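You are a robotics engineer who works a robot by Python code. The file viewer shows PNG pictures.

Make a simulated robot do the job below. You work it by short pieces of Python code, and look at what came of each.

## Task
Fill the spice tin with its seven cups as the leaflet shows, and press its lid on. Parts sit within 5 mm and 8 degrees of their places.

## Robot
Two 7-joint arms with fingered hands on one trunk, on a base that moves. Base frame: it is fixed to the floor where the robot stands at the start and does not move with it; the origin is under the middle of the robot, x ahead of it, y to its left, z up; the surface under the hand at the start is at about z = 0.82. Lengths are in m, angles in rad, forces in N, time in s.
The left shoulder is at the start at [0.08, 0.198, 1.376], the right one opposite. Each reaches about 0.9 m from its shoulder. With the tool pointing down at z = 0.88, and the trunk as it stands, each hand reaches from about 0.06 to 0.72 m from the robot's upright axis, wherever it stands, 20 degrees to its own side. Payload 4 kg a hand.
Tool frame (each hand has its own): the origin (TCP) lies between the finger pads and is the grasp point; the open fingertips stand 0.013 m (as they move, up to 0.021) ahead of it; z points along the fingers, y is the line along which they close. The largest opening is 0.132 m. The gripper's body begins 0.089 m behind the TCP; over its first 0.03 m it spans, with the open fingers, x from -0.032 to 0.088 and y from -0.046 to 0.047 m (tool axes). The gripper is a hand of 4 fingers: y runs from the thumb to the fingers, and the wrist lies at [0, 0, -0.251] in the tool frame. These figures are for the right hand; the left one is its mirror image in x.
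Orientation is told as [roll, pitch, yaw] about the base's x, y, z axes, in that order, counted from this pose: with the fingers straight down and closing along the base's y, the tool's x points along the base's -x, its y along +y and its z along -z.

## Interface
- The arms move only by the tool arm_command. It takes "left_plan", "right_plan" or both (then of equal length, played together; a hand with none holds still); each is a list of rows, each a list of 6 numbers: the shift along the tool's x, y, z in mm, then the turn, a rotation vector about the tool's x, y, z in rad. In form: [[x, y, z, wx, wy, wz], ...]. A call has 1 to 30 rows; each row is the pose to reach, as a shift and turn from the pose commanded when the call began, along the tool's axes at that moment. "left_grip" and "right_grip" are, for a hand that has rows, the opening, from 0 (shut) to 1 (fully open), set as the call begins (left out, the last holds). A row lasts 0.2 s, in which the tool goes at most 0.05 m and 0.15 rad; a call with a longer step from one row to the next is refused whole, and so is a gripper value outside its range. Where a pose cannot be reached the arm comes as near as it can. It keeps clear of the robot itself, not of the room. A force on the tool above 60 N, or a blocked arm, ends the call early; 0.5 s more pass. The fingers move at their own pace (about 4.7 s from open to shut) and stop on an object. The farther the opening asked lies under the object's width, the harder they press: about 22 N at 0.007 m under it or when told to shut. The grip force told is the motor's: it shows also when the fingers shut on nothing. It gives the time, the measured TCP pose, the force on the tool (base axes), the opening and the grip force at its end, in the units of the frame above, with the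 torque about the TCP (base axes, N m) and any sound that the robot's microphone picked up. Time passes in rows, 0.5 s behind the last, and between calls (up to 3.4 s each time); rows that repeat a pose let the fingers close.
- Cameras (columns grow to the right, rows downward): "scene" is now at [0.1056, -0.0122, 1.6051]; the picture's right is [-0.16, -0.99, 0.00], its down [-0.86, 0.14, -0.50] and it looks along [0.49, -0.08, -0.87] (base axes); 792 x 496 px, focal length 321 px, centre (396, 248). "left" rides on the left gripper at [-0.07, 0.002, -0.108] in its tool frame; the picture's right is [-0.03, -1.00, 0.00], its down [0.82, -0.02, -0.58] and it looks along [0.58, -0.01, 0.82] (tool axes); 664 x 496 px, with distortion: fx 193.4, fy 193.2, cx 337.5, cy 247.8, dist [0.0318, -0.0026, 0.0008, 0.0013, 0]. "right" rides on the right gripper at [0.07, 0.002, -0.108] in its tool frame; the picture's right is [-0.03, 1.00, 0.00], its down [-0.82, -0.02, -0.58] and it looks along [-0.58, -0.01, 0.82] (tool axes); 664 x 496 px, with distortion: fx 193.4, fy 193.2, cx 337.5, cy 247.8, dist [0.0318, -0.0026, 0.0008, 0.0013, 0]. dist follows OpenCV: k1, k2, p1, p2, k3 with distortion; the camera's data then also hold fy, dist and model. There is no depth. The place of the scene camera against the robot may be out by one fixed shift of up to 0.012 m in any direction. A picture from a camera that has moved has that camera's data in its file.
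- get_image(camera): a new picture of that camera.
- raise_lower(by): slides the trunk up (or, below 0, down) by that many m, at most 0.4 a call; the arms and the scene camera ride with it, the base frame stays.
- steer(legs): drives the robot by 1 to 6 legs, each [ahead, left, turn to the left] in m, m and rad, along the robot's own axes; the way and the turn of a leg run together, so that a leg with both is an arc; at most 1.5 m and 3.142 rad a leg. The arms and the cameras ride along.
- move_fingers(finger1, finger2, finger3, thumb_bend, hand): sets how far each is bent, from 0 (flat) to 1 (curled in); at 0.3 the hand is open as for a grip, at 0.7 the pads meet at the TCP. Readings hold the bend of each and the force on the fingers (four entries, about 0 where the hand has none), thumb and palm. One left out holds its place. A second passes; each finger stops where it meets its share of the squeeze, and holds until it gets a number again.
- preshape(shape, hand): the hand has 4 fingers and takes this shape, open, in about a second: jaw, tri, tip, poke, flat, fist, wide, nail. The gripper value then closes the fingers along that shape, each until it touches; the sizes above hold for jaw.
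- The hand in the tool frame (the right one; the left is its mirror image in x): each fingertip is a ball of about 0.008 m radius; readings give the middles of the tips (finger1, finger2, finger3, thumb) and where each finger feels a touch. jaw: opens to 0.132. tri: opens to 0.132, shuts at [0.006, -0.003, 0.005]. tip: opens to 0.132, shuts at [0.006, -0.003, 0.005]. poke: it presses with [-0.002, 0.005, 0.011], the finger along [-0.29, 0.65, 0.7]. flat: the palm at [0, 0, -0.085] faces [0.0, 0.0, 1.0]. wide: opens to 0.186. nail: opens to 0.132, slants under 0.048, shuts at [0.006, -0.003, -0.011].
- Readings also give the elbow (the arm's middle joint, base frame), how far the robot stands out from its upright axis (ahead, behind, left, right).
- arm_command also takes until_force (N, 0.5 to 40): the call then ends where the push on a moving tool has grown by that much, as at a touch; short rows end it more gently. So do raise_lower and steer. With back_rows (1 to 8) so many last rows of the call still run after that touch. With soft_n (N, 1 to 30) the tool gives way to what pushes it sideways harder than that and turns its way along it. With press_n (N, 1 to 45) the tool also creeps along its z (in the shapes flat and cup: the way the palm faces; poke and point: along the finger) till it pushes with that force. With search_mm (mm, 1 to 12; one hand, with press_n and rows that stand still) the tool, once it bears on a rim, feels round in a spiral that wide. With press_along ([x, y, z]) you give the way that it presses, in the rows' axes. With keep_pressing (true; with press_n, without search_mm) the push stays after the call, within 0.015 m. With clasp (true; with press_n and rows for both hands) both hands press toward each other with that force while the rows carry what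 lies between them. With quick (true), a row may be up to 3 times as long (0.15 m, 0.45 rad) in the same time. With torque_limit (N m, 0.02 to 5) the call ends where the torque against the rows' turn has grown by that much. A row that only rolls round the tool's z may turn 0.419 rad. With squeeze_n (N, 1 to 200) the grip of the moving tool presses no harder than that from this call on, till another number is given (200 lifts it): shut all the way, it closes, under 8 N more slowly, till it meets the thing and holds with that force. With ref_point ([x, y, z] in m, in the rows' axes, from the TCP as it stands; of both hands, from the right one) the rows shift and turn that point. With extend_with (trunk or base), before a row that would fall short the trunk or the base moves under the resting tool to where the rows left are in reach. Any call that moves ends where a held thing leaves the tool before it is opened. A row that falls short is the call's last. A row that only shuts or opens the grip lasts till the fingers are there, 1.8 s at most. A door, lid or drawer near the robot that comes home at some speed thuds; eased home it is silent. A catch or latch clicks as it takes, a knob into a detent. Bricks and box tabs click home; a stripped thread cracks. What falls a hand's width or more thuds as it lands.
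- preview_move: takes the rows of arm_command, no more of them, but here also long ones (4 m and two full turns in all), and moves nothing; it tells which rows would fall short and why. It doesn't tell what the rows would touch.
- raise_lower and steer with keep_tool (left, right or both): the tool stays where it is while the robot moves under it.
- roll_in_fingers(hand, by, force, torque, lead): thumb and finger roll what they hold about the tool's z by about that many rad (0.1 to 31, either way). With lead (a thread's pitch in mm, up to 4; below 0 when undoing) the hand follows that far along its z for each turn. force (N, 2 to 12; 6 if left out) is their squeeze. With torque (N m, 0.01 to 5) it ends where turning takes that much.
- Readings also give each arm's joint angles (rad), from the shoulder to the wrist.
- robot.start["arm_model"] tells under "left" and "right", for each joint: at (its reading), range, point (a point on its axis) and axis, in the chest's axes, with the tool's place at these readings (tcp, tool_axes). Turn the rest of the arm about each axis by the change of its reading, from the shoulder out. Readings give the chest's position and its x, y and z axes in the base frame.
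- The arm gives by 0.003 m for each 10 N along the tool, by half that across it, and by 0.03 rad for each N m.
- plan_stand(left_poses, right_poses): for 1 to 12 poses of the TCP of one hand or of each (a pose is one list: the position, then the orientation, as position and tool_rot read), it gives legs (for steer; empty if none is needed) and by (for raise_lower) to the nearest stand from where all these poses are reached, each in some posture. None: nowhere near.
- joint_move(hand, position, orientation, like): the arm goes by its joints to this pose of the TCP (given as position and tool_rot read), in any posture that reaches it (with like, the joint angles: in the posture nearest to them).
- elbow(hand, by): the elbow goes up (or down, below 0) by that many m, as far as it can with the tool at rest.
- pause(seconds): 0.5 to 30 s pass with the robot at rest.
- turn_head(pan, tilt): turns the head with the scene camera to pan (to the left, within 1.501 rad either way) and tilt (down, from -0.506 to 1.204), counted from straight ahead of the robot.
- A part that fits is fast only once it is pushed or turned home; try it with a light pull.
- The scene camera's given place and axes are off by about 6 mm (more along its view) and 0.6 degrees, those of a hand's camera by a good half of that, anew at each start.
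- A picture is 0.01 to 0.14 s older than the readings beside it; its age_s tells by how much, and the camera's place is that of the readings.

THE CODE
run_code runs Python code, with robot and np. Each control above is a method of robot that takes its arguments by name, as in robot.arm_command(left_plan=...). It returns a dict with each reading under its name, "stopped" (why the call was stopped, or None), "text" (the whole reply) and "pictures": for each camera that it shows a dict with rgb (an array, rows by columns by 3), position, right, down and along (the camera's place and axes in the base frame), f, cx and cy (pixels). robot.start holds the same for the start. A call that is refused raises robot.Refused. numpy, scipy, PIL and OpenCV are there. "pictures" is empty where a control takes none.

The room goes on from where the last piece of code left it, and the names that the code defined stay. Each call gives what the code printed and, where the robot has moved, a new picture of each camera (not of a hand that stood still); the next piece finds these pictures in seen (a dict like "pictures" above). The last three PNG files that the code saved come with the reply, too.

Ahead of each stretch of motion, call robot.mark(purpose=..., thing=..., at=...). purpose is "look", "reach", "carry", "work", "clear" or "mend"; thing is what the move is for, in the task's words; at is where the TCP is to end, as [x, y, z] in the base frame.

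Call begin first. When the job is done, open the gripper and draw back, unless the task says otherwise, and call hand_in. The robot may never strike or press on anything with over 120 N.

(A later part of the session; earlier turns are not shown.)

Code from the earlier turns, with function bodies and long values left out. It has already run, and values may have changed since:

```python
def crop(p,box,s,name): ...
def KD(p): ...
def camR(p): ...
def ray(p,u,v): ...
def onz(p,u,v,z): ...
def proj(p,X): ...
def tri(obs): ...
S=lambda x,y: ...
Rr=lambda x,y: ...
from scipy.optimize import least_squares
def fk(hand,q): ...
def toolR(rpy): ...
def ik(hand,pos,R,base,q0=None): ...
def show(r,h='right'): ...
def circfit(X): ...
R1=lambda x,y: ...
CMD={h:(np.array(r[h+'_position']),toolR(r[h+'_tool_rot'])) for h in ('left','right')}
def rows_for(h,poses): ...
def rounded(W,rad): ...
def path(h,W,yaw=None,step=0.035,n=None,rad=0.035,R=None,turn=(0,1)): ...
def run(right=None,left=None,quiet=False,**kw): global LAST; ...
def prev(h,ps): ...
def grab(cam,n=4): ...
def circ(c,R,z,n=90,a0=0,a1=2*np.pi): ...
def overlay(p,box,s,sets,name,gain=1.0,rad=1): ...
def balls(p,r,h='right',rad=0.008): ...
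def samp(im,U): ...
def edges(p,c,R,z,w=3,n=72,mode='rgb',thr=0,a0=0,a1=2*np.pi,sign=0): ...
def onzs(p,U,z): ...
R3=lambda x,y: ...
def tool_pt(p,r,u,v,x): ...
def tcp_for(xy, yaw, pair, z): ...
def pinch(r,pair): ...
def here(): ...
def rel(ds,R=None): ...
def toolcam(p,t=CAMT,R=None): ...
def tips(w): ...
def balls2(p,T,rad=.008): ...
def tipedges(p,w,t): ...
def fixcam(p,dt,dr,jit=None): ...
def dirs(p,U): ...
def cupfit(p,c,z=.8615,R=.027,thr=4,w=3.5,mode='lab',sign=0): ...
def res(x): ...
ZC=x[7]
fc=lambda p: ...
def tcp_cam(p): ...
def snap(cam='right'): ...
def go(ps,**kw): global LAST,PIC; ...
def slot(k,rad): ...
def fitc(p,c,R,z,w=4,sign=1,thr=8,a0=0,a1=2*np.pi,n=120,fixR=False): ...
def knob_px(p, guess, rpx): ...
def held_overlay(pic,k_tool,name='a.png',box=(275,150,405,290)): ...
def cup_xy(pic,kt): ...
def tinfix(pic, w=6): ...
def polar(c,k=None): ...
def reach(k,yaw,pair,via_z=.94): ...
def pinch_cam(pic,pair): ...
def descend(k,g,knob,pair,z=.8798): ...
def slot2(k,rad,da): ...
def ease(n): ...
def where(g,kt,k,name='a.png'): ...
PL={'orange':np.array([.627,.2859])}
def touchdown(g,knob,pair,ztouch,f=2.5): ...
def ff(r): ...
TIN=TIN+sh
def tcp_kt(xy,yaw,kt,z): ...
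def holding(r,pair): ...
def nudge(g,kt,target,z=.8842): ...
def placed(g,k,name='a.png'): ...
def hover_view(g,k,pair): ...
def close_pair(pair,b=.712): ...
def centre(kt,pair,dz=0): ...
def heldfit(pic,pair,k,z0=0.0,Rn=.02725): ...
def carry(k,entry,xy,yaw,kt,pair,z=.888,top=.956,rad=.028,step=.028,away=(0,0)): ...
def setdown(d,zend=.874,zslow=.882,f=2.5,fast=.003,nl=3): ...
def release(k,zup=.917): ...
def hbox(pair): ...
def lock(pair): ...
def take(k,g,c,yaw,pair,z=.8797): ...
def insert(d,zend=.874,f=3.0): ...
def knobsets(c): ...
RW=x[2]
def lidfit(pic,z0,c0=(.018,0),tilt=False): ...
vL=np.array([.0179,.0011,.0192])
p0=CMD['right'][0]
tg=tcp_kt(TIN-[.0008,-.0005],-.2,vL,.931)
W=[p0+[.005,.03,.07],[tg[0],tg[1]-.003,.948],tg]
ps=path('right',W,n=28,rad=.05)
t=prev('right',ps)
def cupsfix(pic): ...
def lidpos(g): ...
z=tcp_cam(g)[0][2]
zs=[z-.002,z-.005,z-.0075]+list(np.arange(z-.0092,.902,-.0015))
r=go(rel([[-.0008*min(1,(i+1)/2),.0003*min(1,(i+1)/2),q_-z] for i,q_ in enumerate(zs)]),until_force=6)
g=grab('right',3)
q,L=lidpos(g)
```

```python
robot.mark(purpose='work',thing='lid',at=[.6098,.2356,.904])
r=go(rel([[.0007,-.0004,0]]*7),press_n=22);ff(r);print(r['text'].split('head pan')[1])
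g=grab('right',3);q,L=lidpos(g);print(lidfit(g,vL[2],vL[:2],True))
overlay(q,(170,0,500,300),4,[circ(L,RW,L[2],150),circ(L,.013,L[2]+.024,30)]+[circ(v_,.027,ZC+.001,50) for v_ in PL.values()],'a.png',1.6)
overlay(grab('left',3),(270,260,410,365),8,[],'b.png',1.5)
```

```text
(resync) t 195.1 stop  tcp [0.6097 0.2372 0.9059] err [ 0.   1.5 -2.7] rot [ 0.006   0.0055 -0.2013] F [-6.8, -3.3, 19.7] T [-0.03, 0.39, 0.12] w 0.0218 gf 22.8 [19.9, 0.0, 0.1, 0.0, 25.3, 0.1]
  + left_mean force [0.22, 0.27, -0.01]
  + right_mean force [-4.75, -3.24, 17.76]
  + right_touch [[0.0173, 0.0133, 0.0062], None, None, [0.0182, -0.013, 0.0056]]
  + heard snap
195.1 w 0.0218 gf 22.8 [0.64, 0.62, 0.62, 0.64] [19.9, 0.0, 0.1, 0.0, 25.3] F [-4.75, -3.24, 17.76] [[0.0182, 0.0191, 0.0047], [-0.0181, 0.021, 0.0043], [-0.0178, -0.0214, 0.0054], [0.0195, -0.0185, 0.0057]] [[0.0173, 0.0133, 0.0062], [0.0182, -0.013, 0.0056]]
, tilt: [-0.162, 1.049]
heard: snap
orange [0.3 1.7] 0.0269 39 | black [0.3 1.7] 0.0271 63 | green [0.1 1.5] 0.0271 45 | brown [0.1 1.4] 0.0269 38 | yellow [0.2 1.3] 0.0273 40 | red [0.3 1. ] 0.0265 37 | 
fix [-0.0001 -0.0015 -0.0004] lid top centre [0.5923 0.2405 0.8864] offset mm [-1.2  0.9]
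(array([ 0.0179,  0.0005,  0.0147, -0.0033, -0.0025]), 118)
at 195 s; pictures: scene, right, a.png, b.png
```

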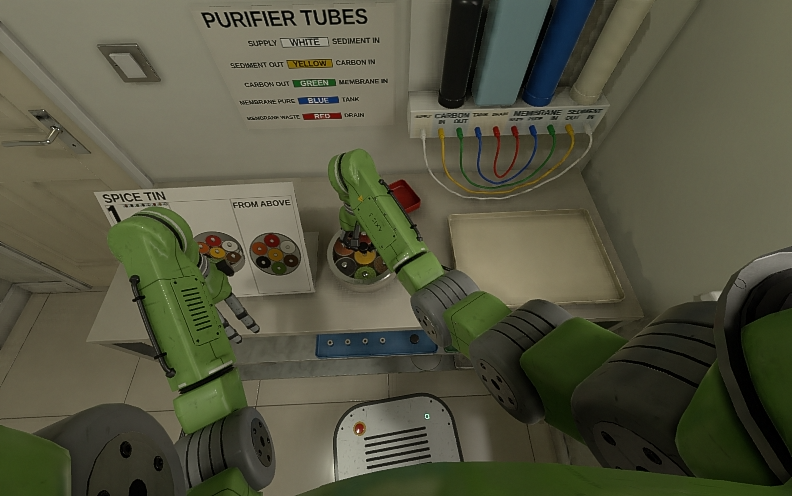

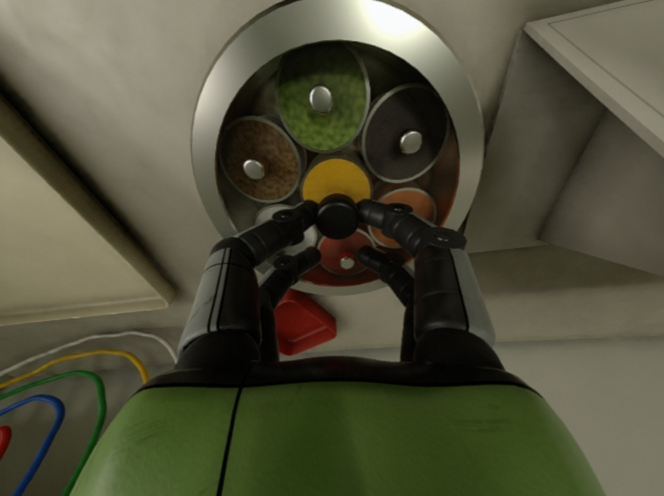

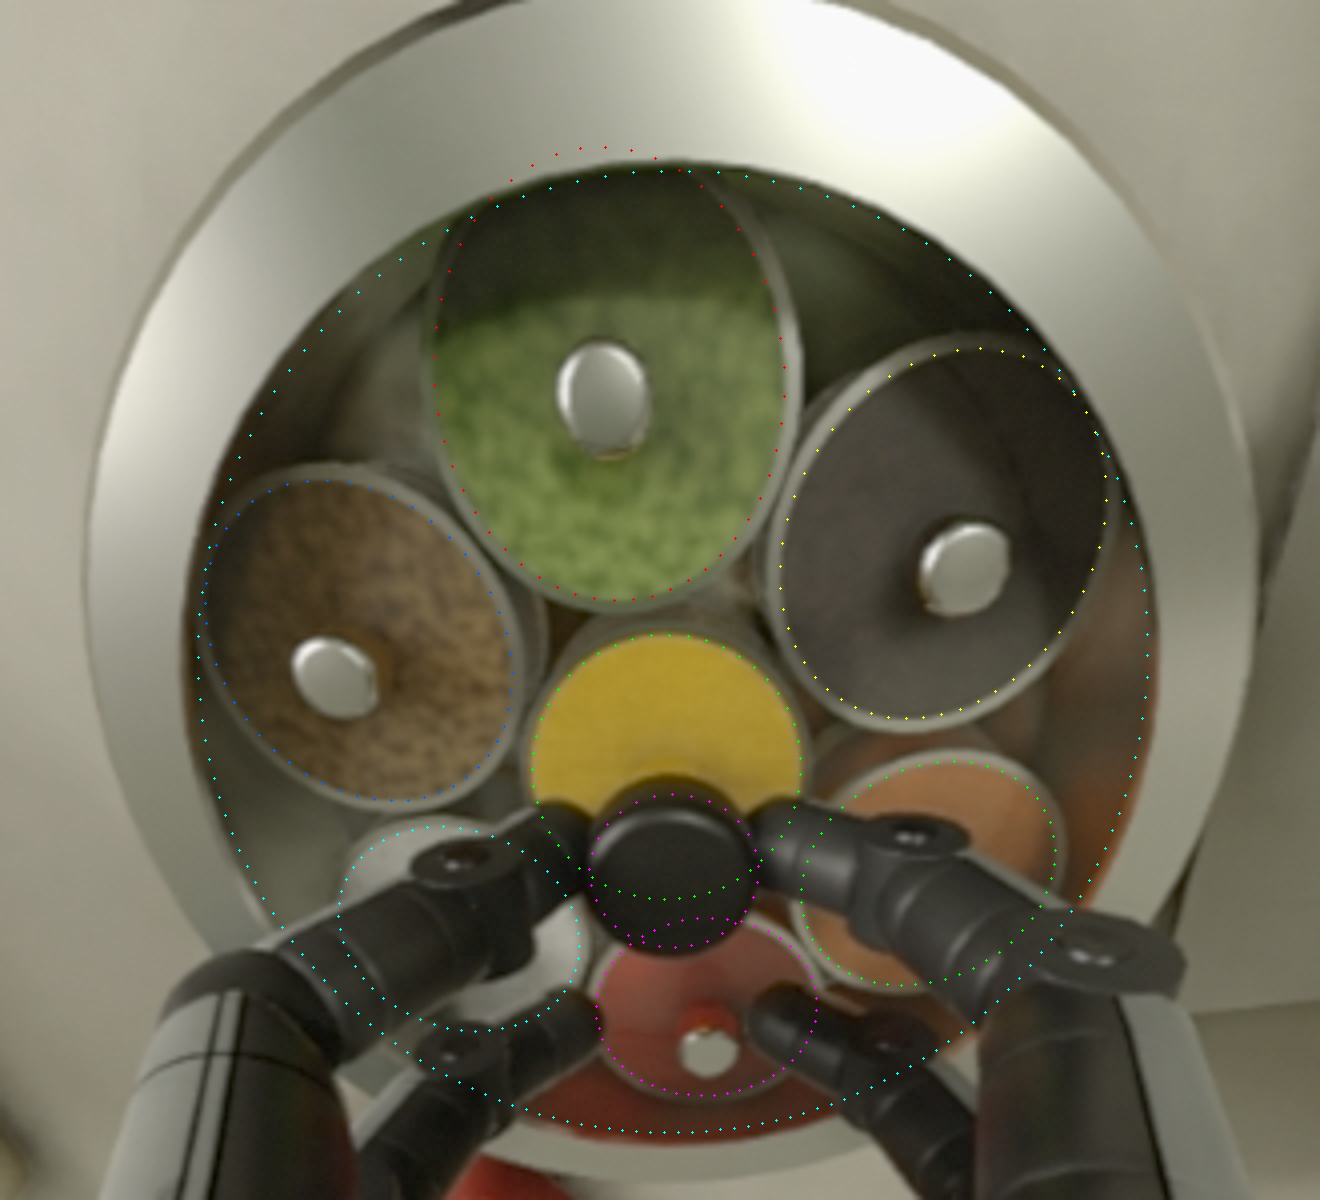

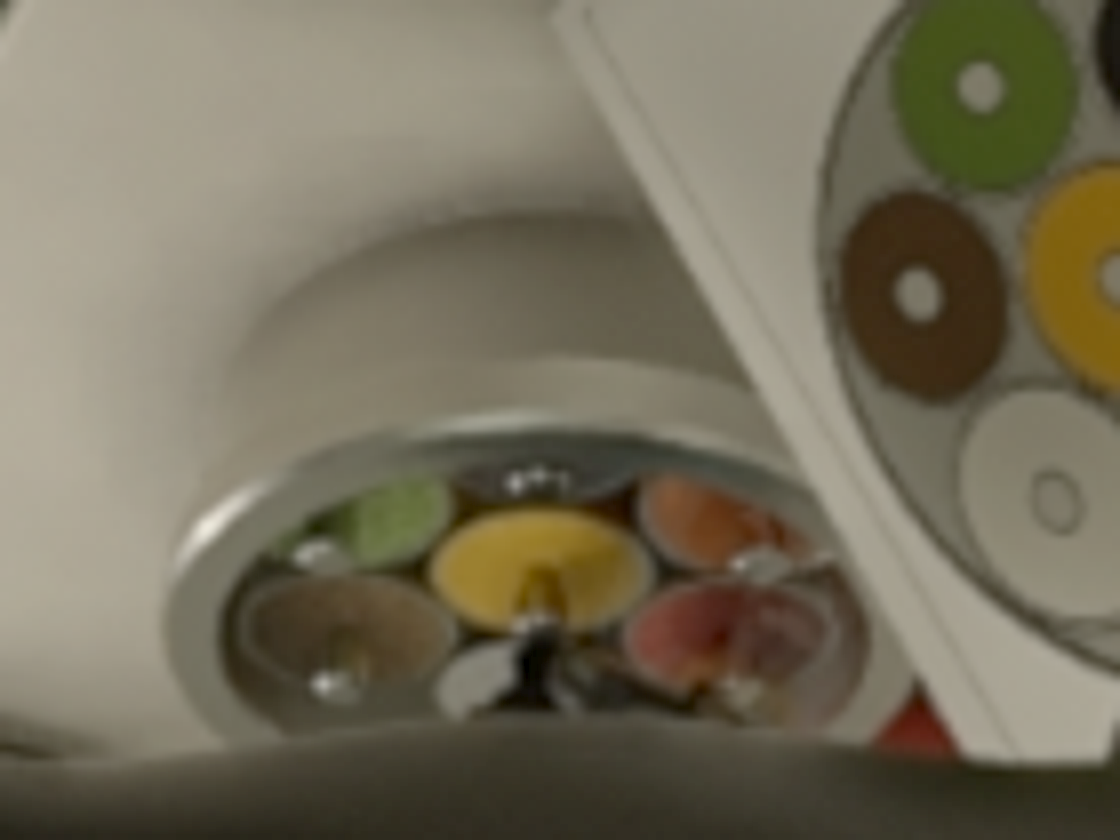

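```python
robot.mark(purpose='work',thing='lid',at=[.6095,.236,.909])
r=go(rel([[-.0003,0,.001],[-.0006,-.0002,.0025],[-.0008,-.0003,.0035]]));ff(r)
```

```text
t 196.1 stop  tcp [0.6094 0.237  0.9062] err [ 0.5  0.1 -3.2] rot [ 0.0062  0.0035 -0.2023] F [-3.1, -2.0, 14.8] T [0.01, 0.29, 0.02] w 0.0218 gf 21.1 [19.9, 0.1, 0.1, 0.0, 22.4, 0.1]
  + right_touch [[0.0177, 0.0143, 0.0069], None, None, [0.018, -0.0131, 0.0053]]
196.1 w 0.0218 gf 21.1 [0.64, 0.62, 0.62, 0.64] [19.9, 0.1, 0.1, 0.0, 22.4] F None [[0.0182, 0.0191, 0.0047], [-0.0181, 0.021, 0.0043], [-0.0178, -0.0214, 0.0054], [0.0195, -0.0185, 0.0057]] [[0.0177, 0.0143, 0.0069], [0.018, -0.0131, 0.0053]]
at 196 s; pictures: scene
```

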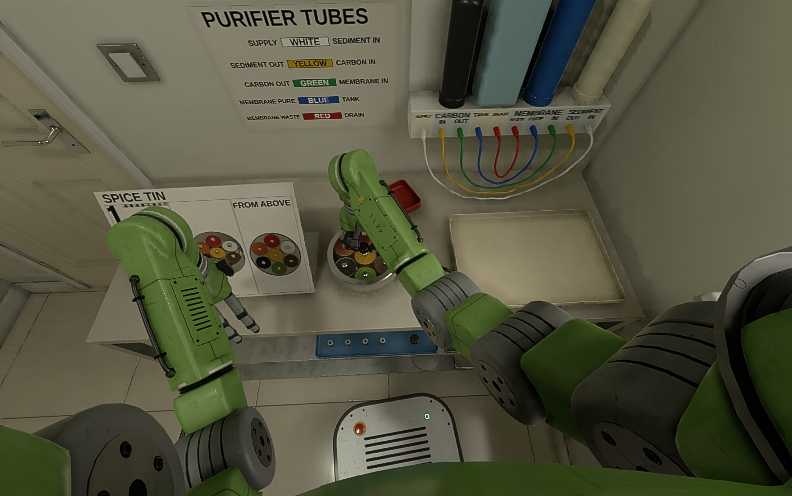

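```python
r=go(rel([[0,0,.002],[0,0,.005],[0,0,.007]]))
F=r['right_contact_force'][2]
k=max(1.5,(14.8-F)/7)
for i in range(2):
    if F<-4: break
    s=min(.004,(F+5)/k/1000)
    r=go(rel([[0,0,s*.6],[0,0,s],[0,0,s]]));F=r['right_contact_force'][2]
g=grab('right',3);q,L=lidpos(g);print(lidfit(g,vL[2],vL[:2],True))
overlay(grab('left',3),(270,260,410,365),8,[],'b.png',1.5)
```

```text
(resync) t 197.0 stop  tcp [0.6091 0.2357 0.9077] err [ 0.2 -1.2 -8.7] rot [ 0.0027  0.0001 -0.2039] F [0.5, 1.8, 0.9] T [0.03, -0.02, -0.05] w 0.0218 gf 17.8 [18.7, 0.0, 0.0, 0.0, 17.1, 0.0]
  + right_touch [[0.0177, 0.0156, 0.0064], None, None, [0.0185, -0.0121, 0.0054]]
t 197.6 stop  tcp [0.6089 0.2338 0.9085] err [-0.2 -1.9 -2.2] rot [-0.001   0.0004 -0.2034] F [0.9, 1.2, -4.0] T [0.06, -0.11, -0.02] w 0.0218 gf 16.1 [16.7, 0.0, 0.0, 0.1, 16.0, 0.0]
  + right_touch [[0.0176, 0.015, 0.0057], None, None, [0.0181, -0.0117, 0.0057]]
t 198.4 stop  tcp [0.6078 0.2354 0.908 ] err [-1.3 -0.3 -3.2] rot [ 0.0007 -0.0039 -0.2019] F [0.7, 1.1, -5.8] T [0.03, -0.14, 0.01] w 0.0217 gf 16.3 [16.6, 0.1, 0.0, 0.0, 15.2, 0.0]
  + right_touch [[0.017, 0.0156, 0.0069], None, None, [0.0181, -0.0122, 0.0061]]
orange [-1.2  0.7] 0.0269 39 | black [-1.1  0.4] 0.027 61 | green [-1.   0.3] 0.027 45 | brown [-0.9  0.4] 0.0269 37 | yellow [-1.   0.2] 0.0273 40 | red [-0.9  0.3] 0.0266 44 | 
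fix [ 0.0011 -0.0004 -0.0001] lid top centre [0.5917 0.2397 0.8887] offset mm [-1.8  0.1]
(array([ 0.0175,  0.0016,  0.017 ,  0.0022, -0.0011]), 121)
at 198 s; pictures: scene, b.png
```

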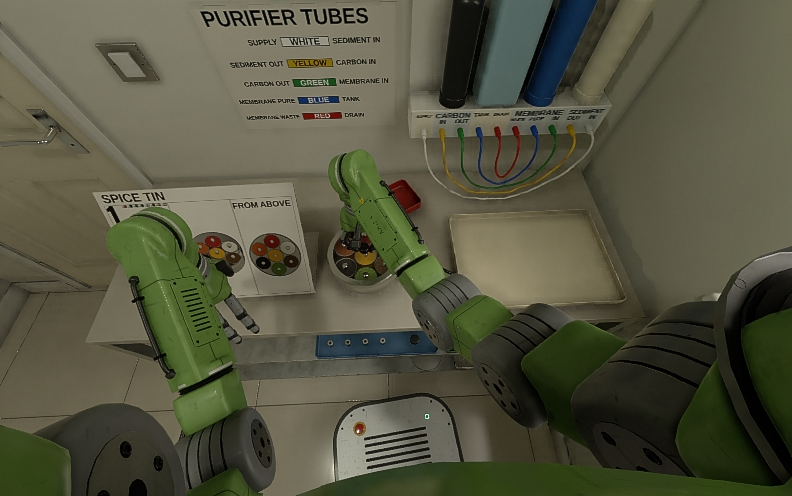

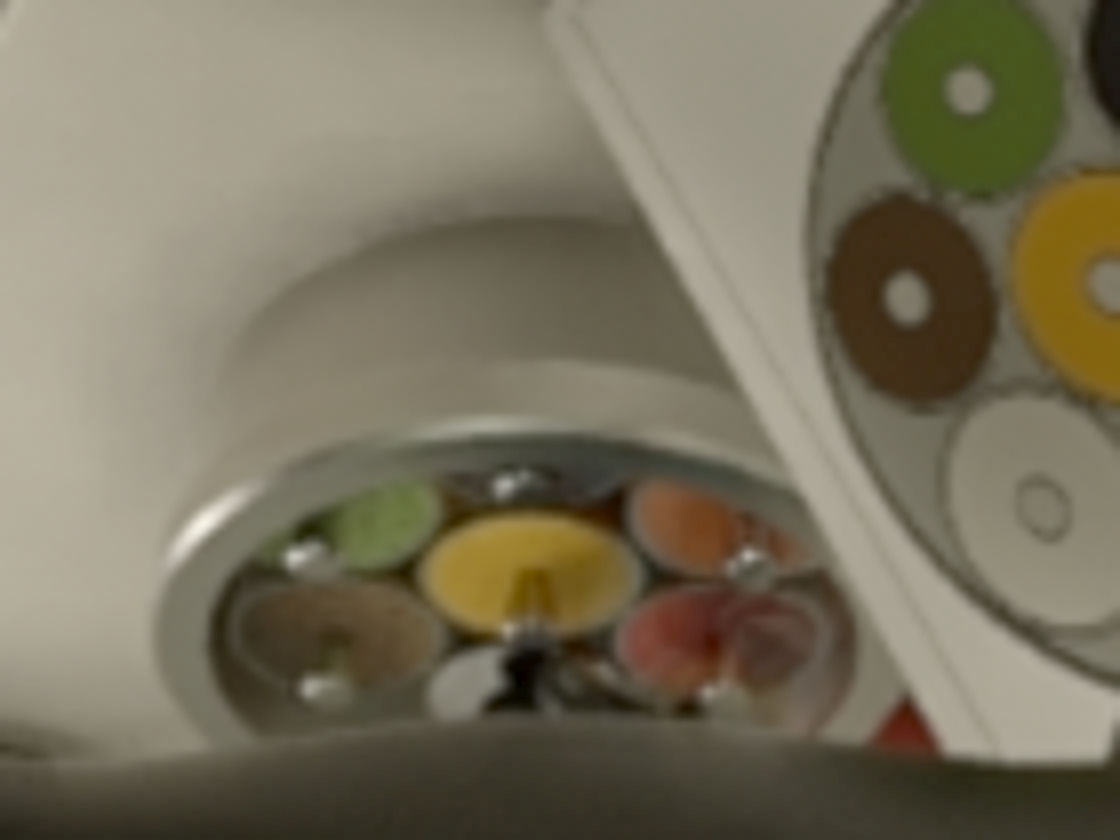

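```python
robot.mark(purpose='clear',thing='lid',at=[.52,.07,.98])
r=go(rel([[0,0,-.002],[0,0,-.0033]]))
r=go(rel([[0,0,0]]*3+[[0,0,.003],[0,0,.012],[0,0,.026]]),right_grip=.42);ff(r)
gF=grab('right',3);q,d=cupsfix(gF);print(d)
if max(r['right_finger forces'])<.4:
    p0=CMD['right'][0]
    ps=path('right',[[p0[0]-.005,p0[1]-.01,.96],[.52,.07,.98]],step=.04,rad=.04);t=prev('right',ps);print(t)
    if 'short' not in t: r=go(ps,right_grip=.8)
overlay(grab('scene',3),(230,195,430,305),6,[],'a.png',1.3)
overlay(gF,(190,10,480,290),4,[],'b.png',1.4)
```

```text
t 199.0 stop  tcp [0.6079 0.2358 0.9076] err [-1.2  0.1 -0.3] rot [ 0.0012 -0.0045 -0.2025] F [-1.5, -1.3, -1.6] T [-0.01, -0.03, 0.03] w 0.022 gf 17.3 [16.2, 0.0, 0.0, 0.1, 18.3, 0.1]
  + right_touch [[0.0173, 0.0147, 0.0059], None, None, [0.0179, -0.0127, 0.0058]]
t 201.7 stop  tcp [0.6075 0.2344 0.9323] err [-1.6 -1.3 -1.5] rot [ 0.0016 -0.0003 -0.2021] F [0.6, 0.2, -0.4] T [0.03, 0.01, -0.03] w 0.0553 gf 0.1 [0.0, 0.0, 0.1, 0.0, 0.0, 0.0]
201.7 w 0.0553 gf 0.1 [0.53, 0.53, 0.53, 0.53] [0.0, 0.0, 0.1, 0.0, 0.0] F None [[0.0176, 0.035, 0.0049], [-0.0183, 0.0356, 0.0057], [-0.0177, -0.0369, 0.0063], [0.0184, -0.0359, 0.0046]] []
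orange [-1.6  0.2] 0.0268 56 | black [-1.5 -0.1] 0.027 65 | green [-1.4 -0.3] 0.027 47 | brown [-1.5 -0.4] 0.0271 45 | yellow [-1.4 -0.3] 0.0273 55 | red [-1.4 -0.2] 0.0265 62 | 
[ 0.0015  0.0002 -0.0002]
every row is in reach
t 203.7 stop  tcp [0.5202 0.0698 0.9773] err [ 0.2 -0.2 -2.7] rot [ 0.0017 -0.003  -0.2033] F [0.2, -0.4, 0.8] T [-0.01, 0.02, 0.02] w 0.1051 gf 0.1 [0.0, 0.1, 0.0, 0.0, 0.0, 0.0]
at 204 s; pictures: scene, right, a.png, b.png
```

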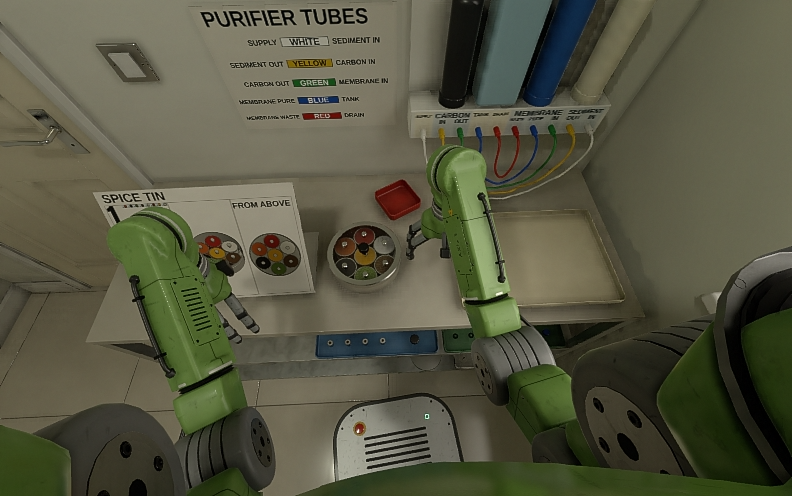

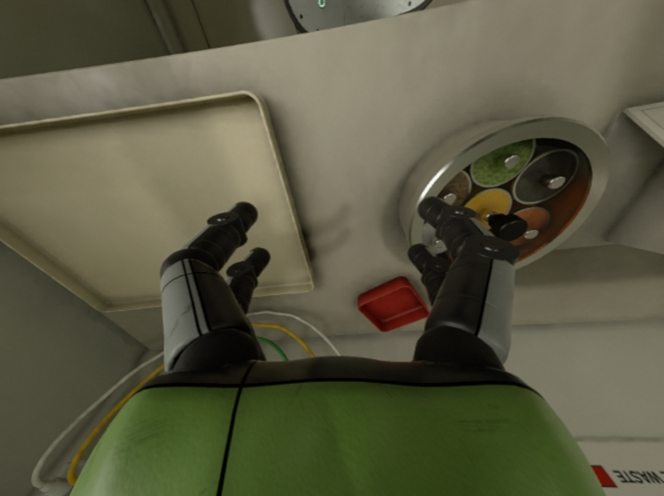

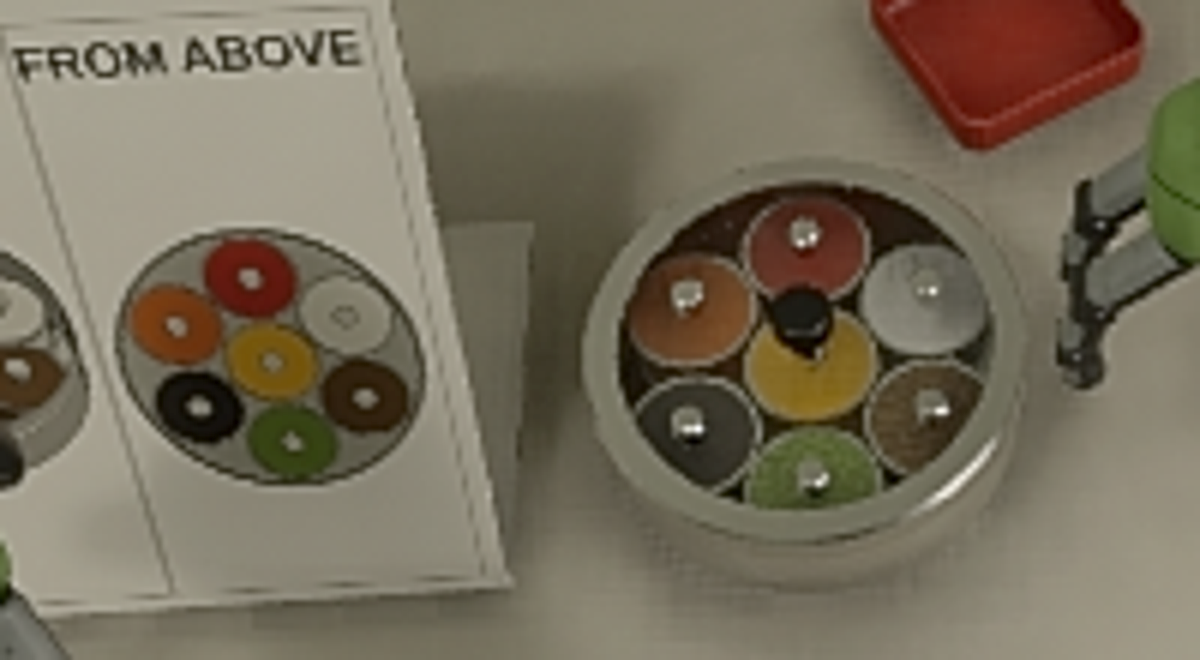

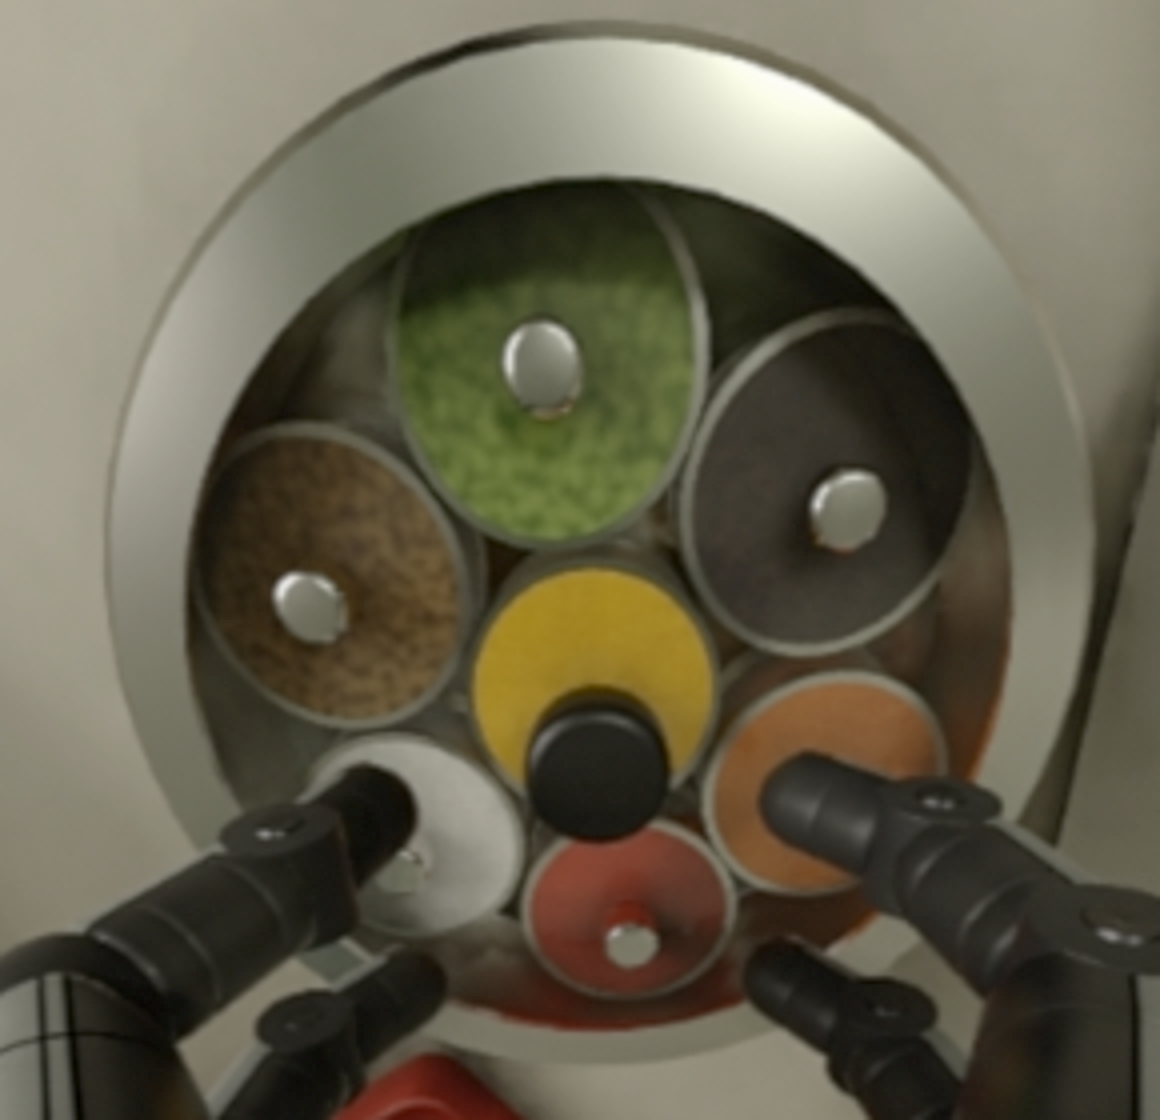

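Request:
hand_in()

```text
Handed in.
```

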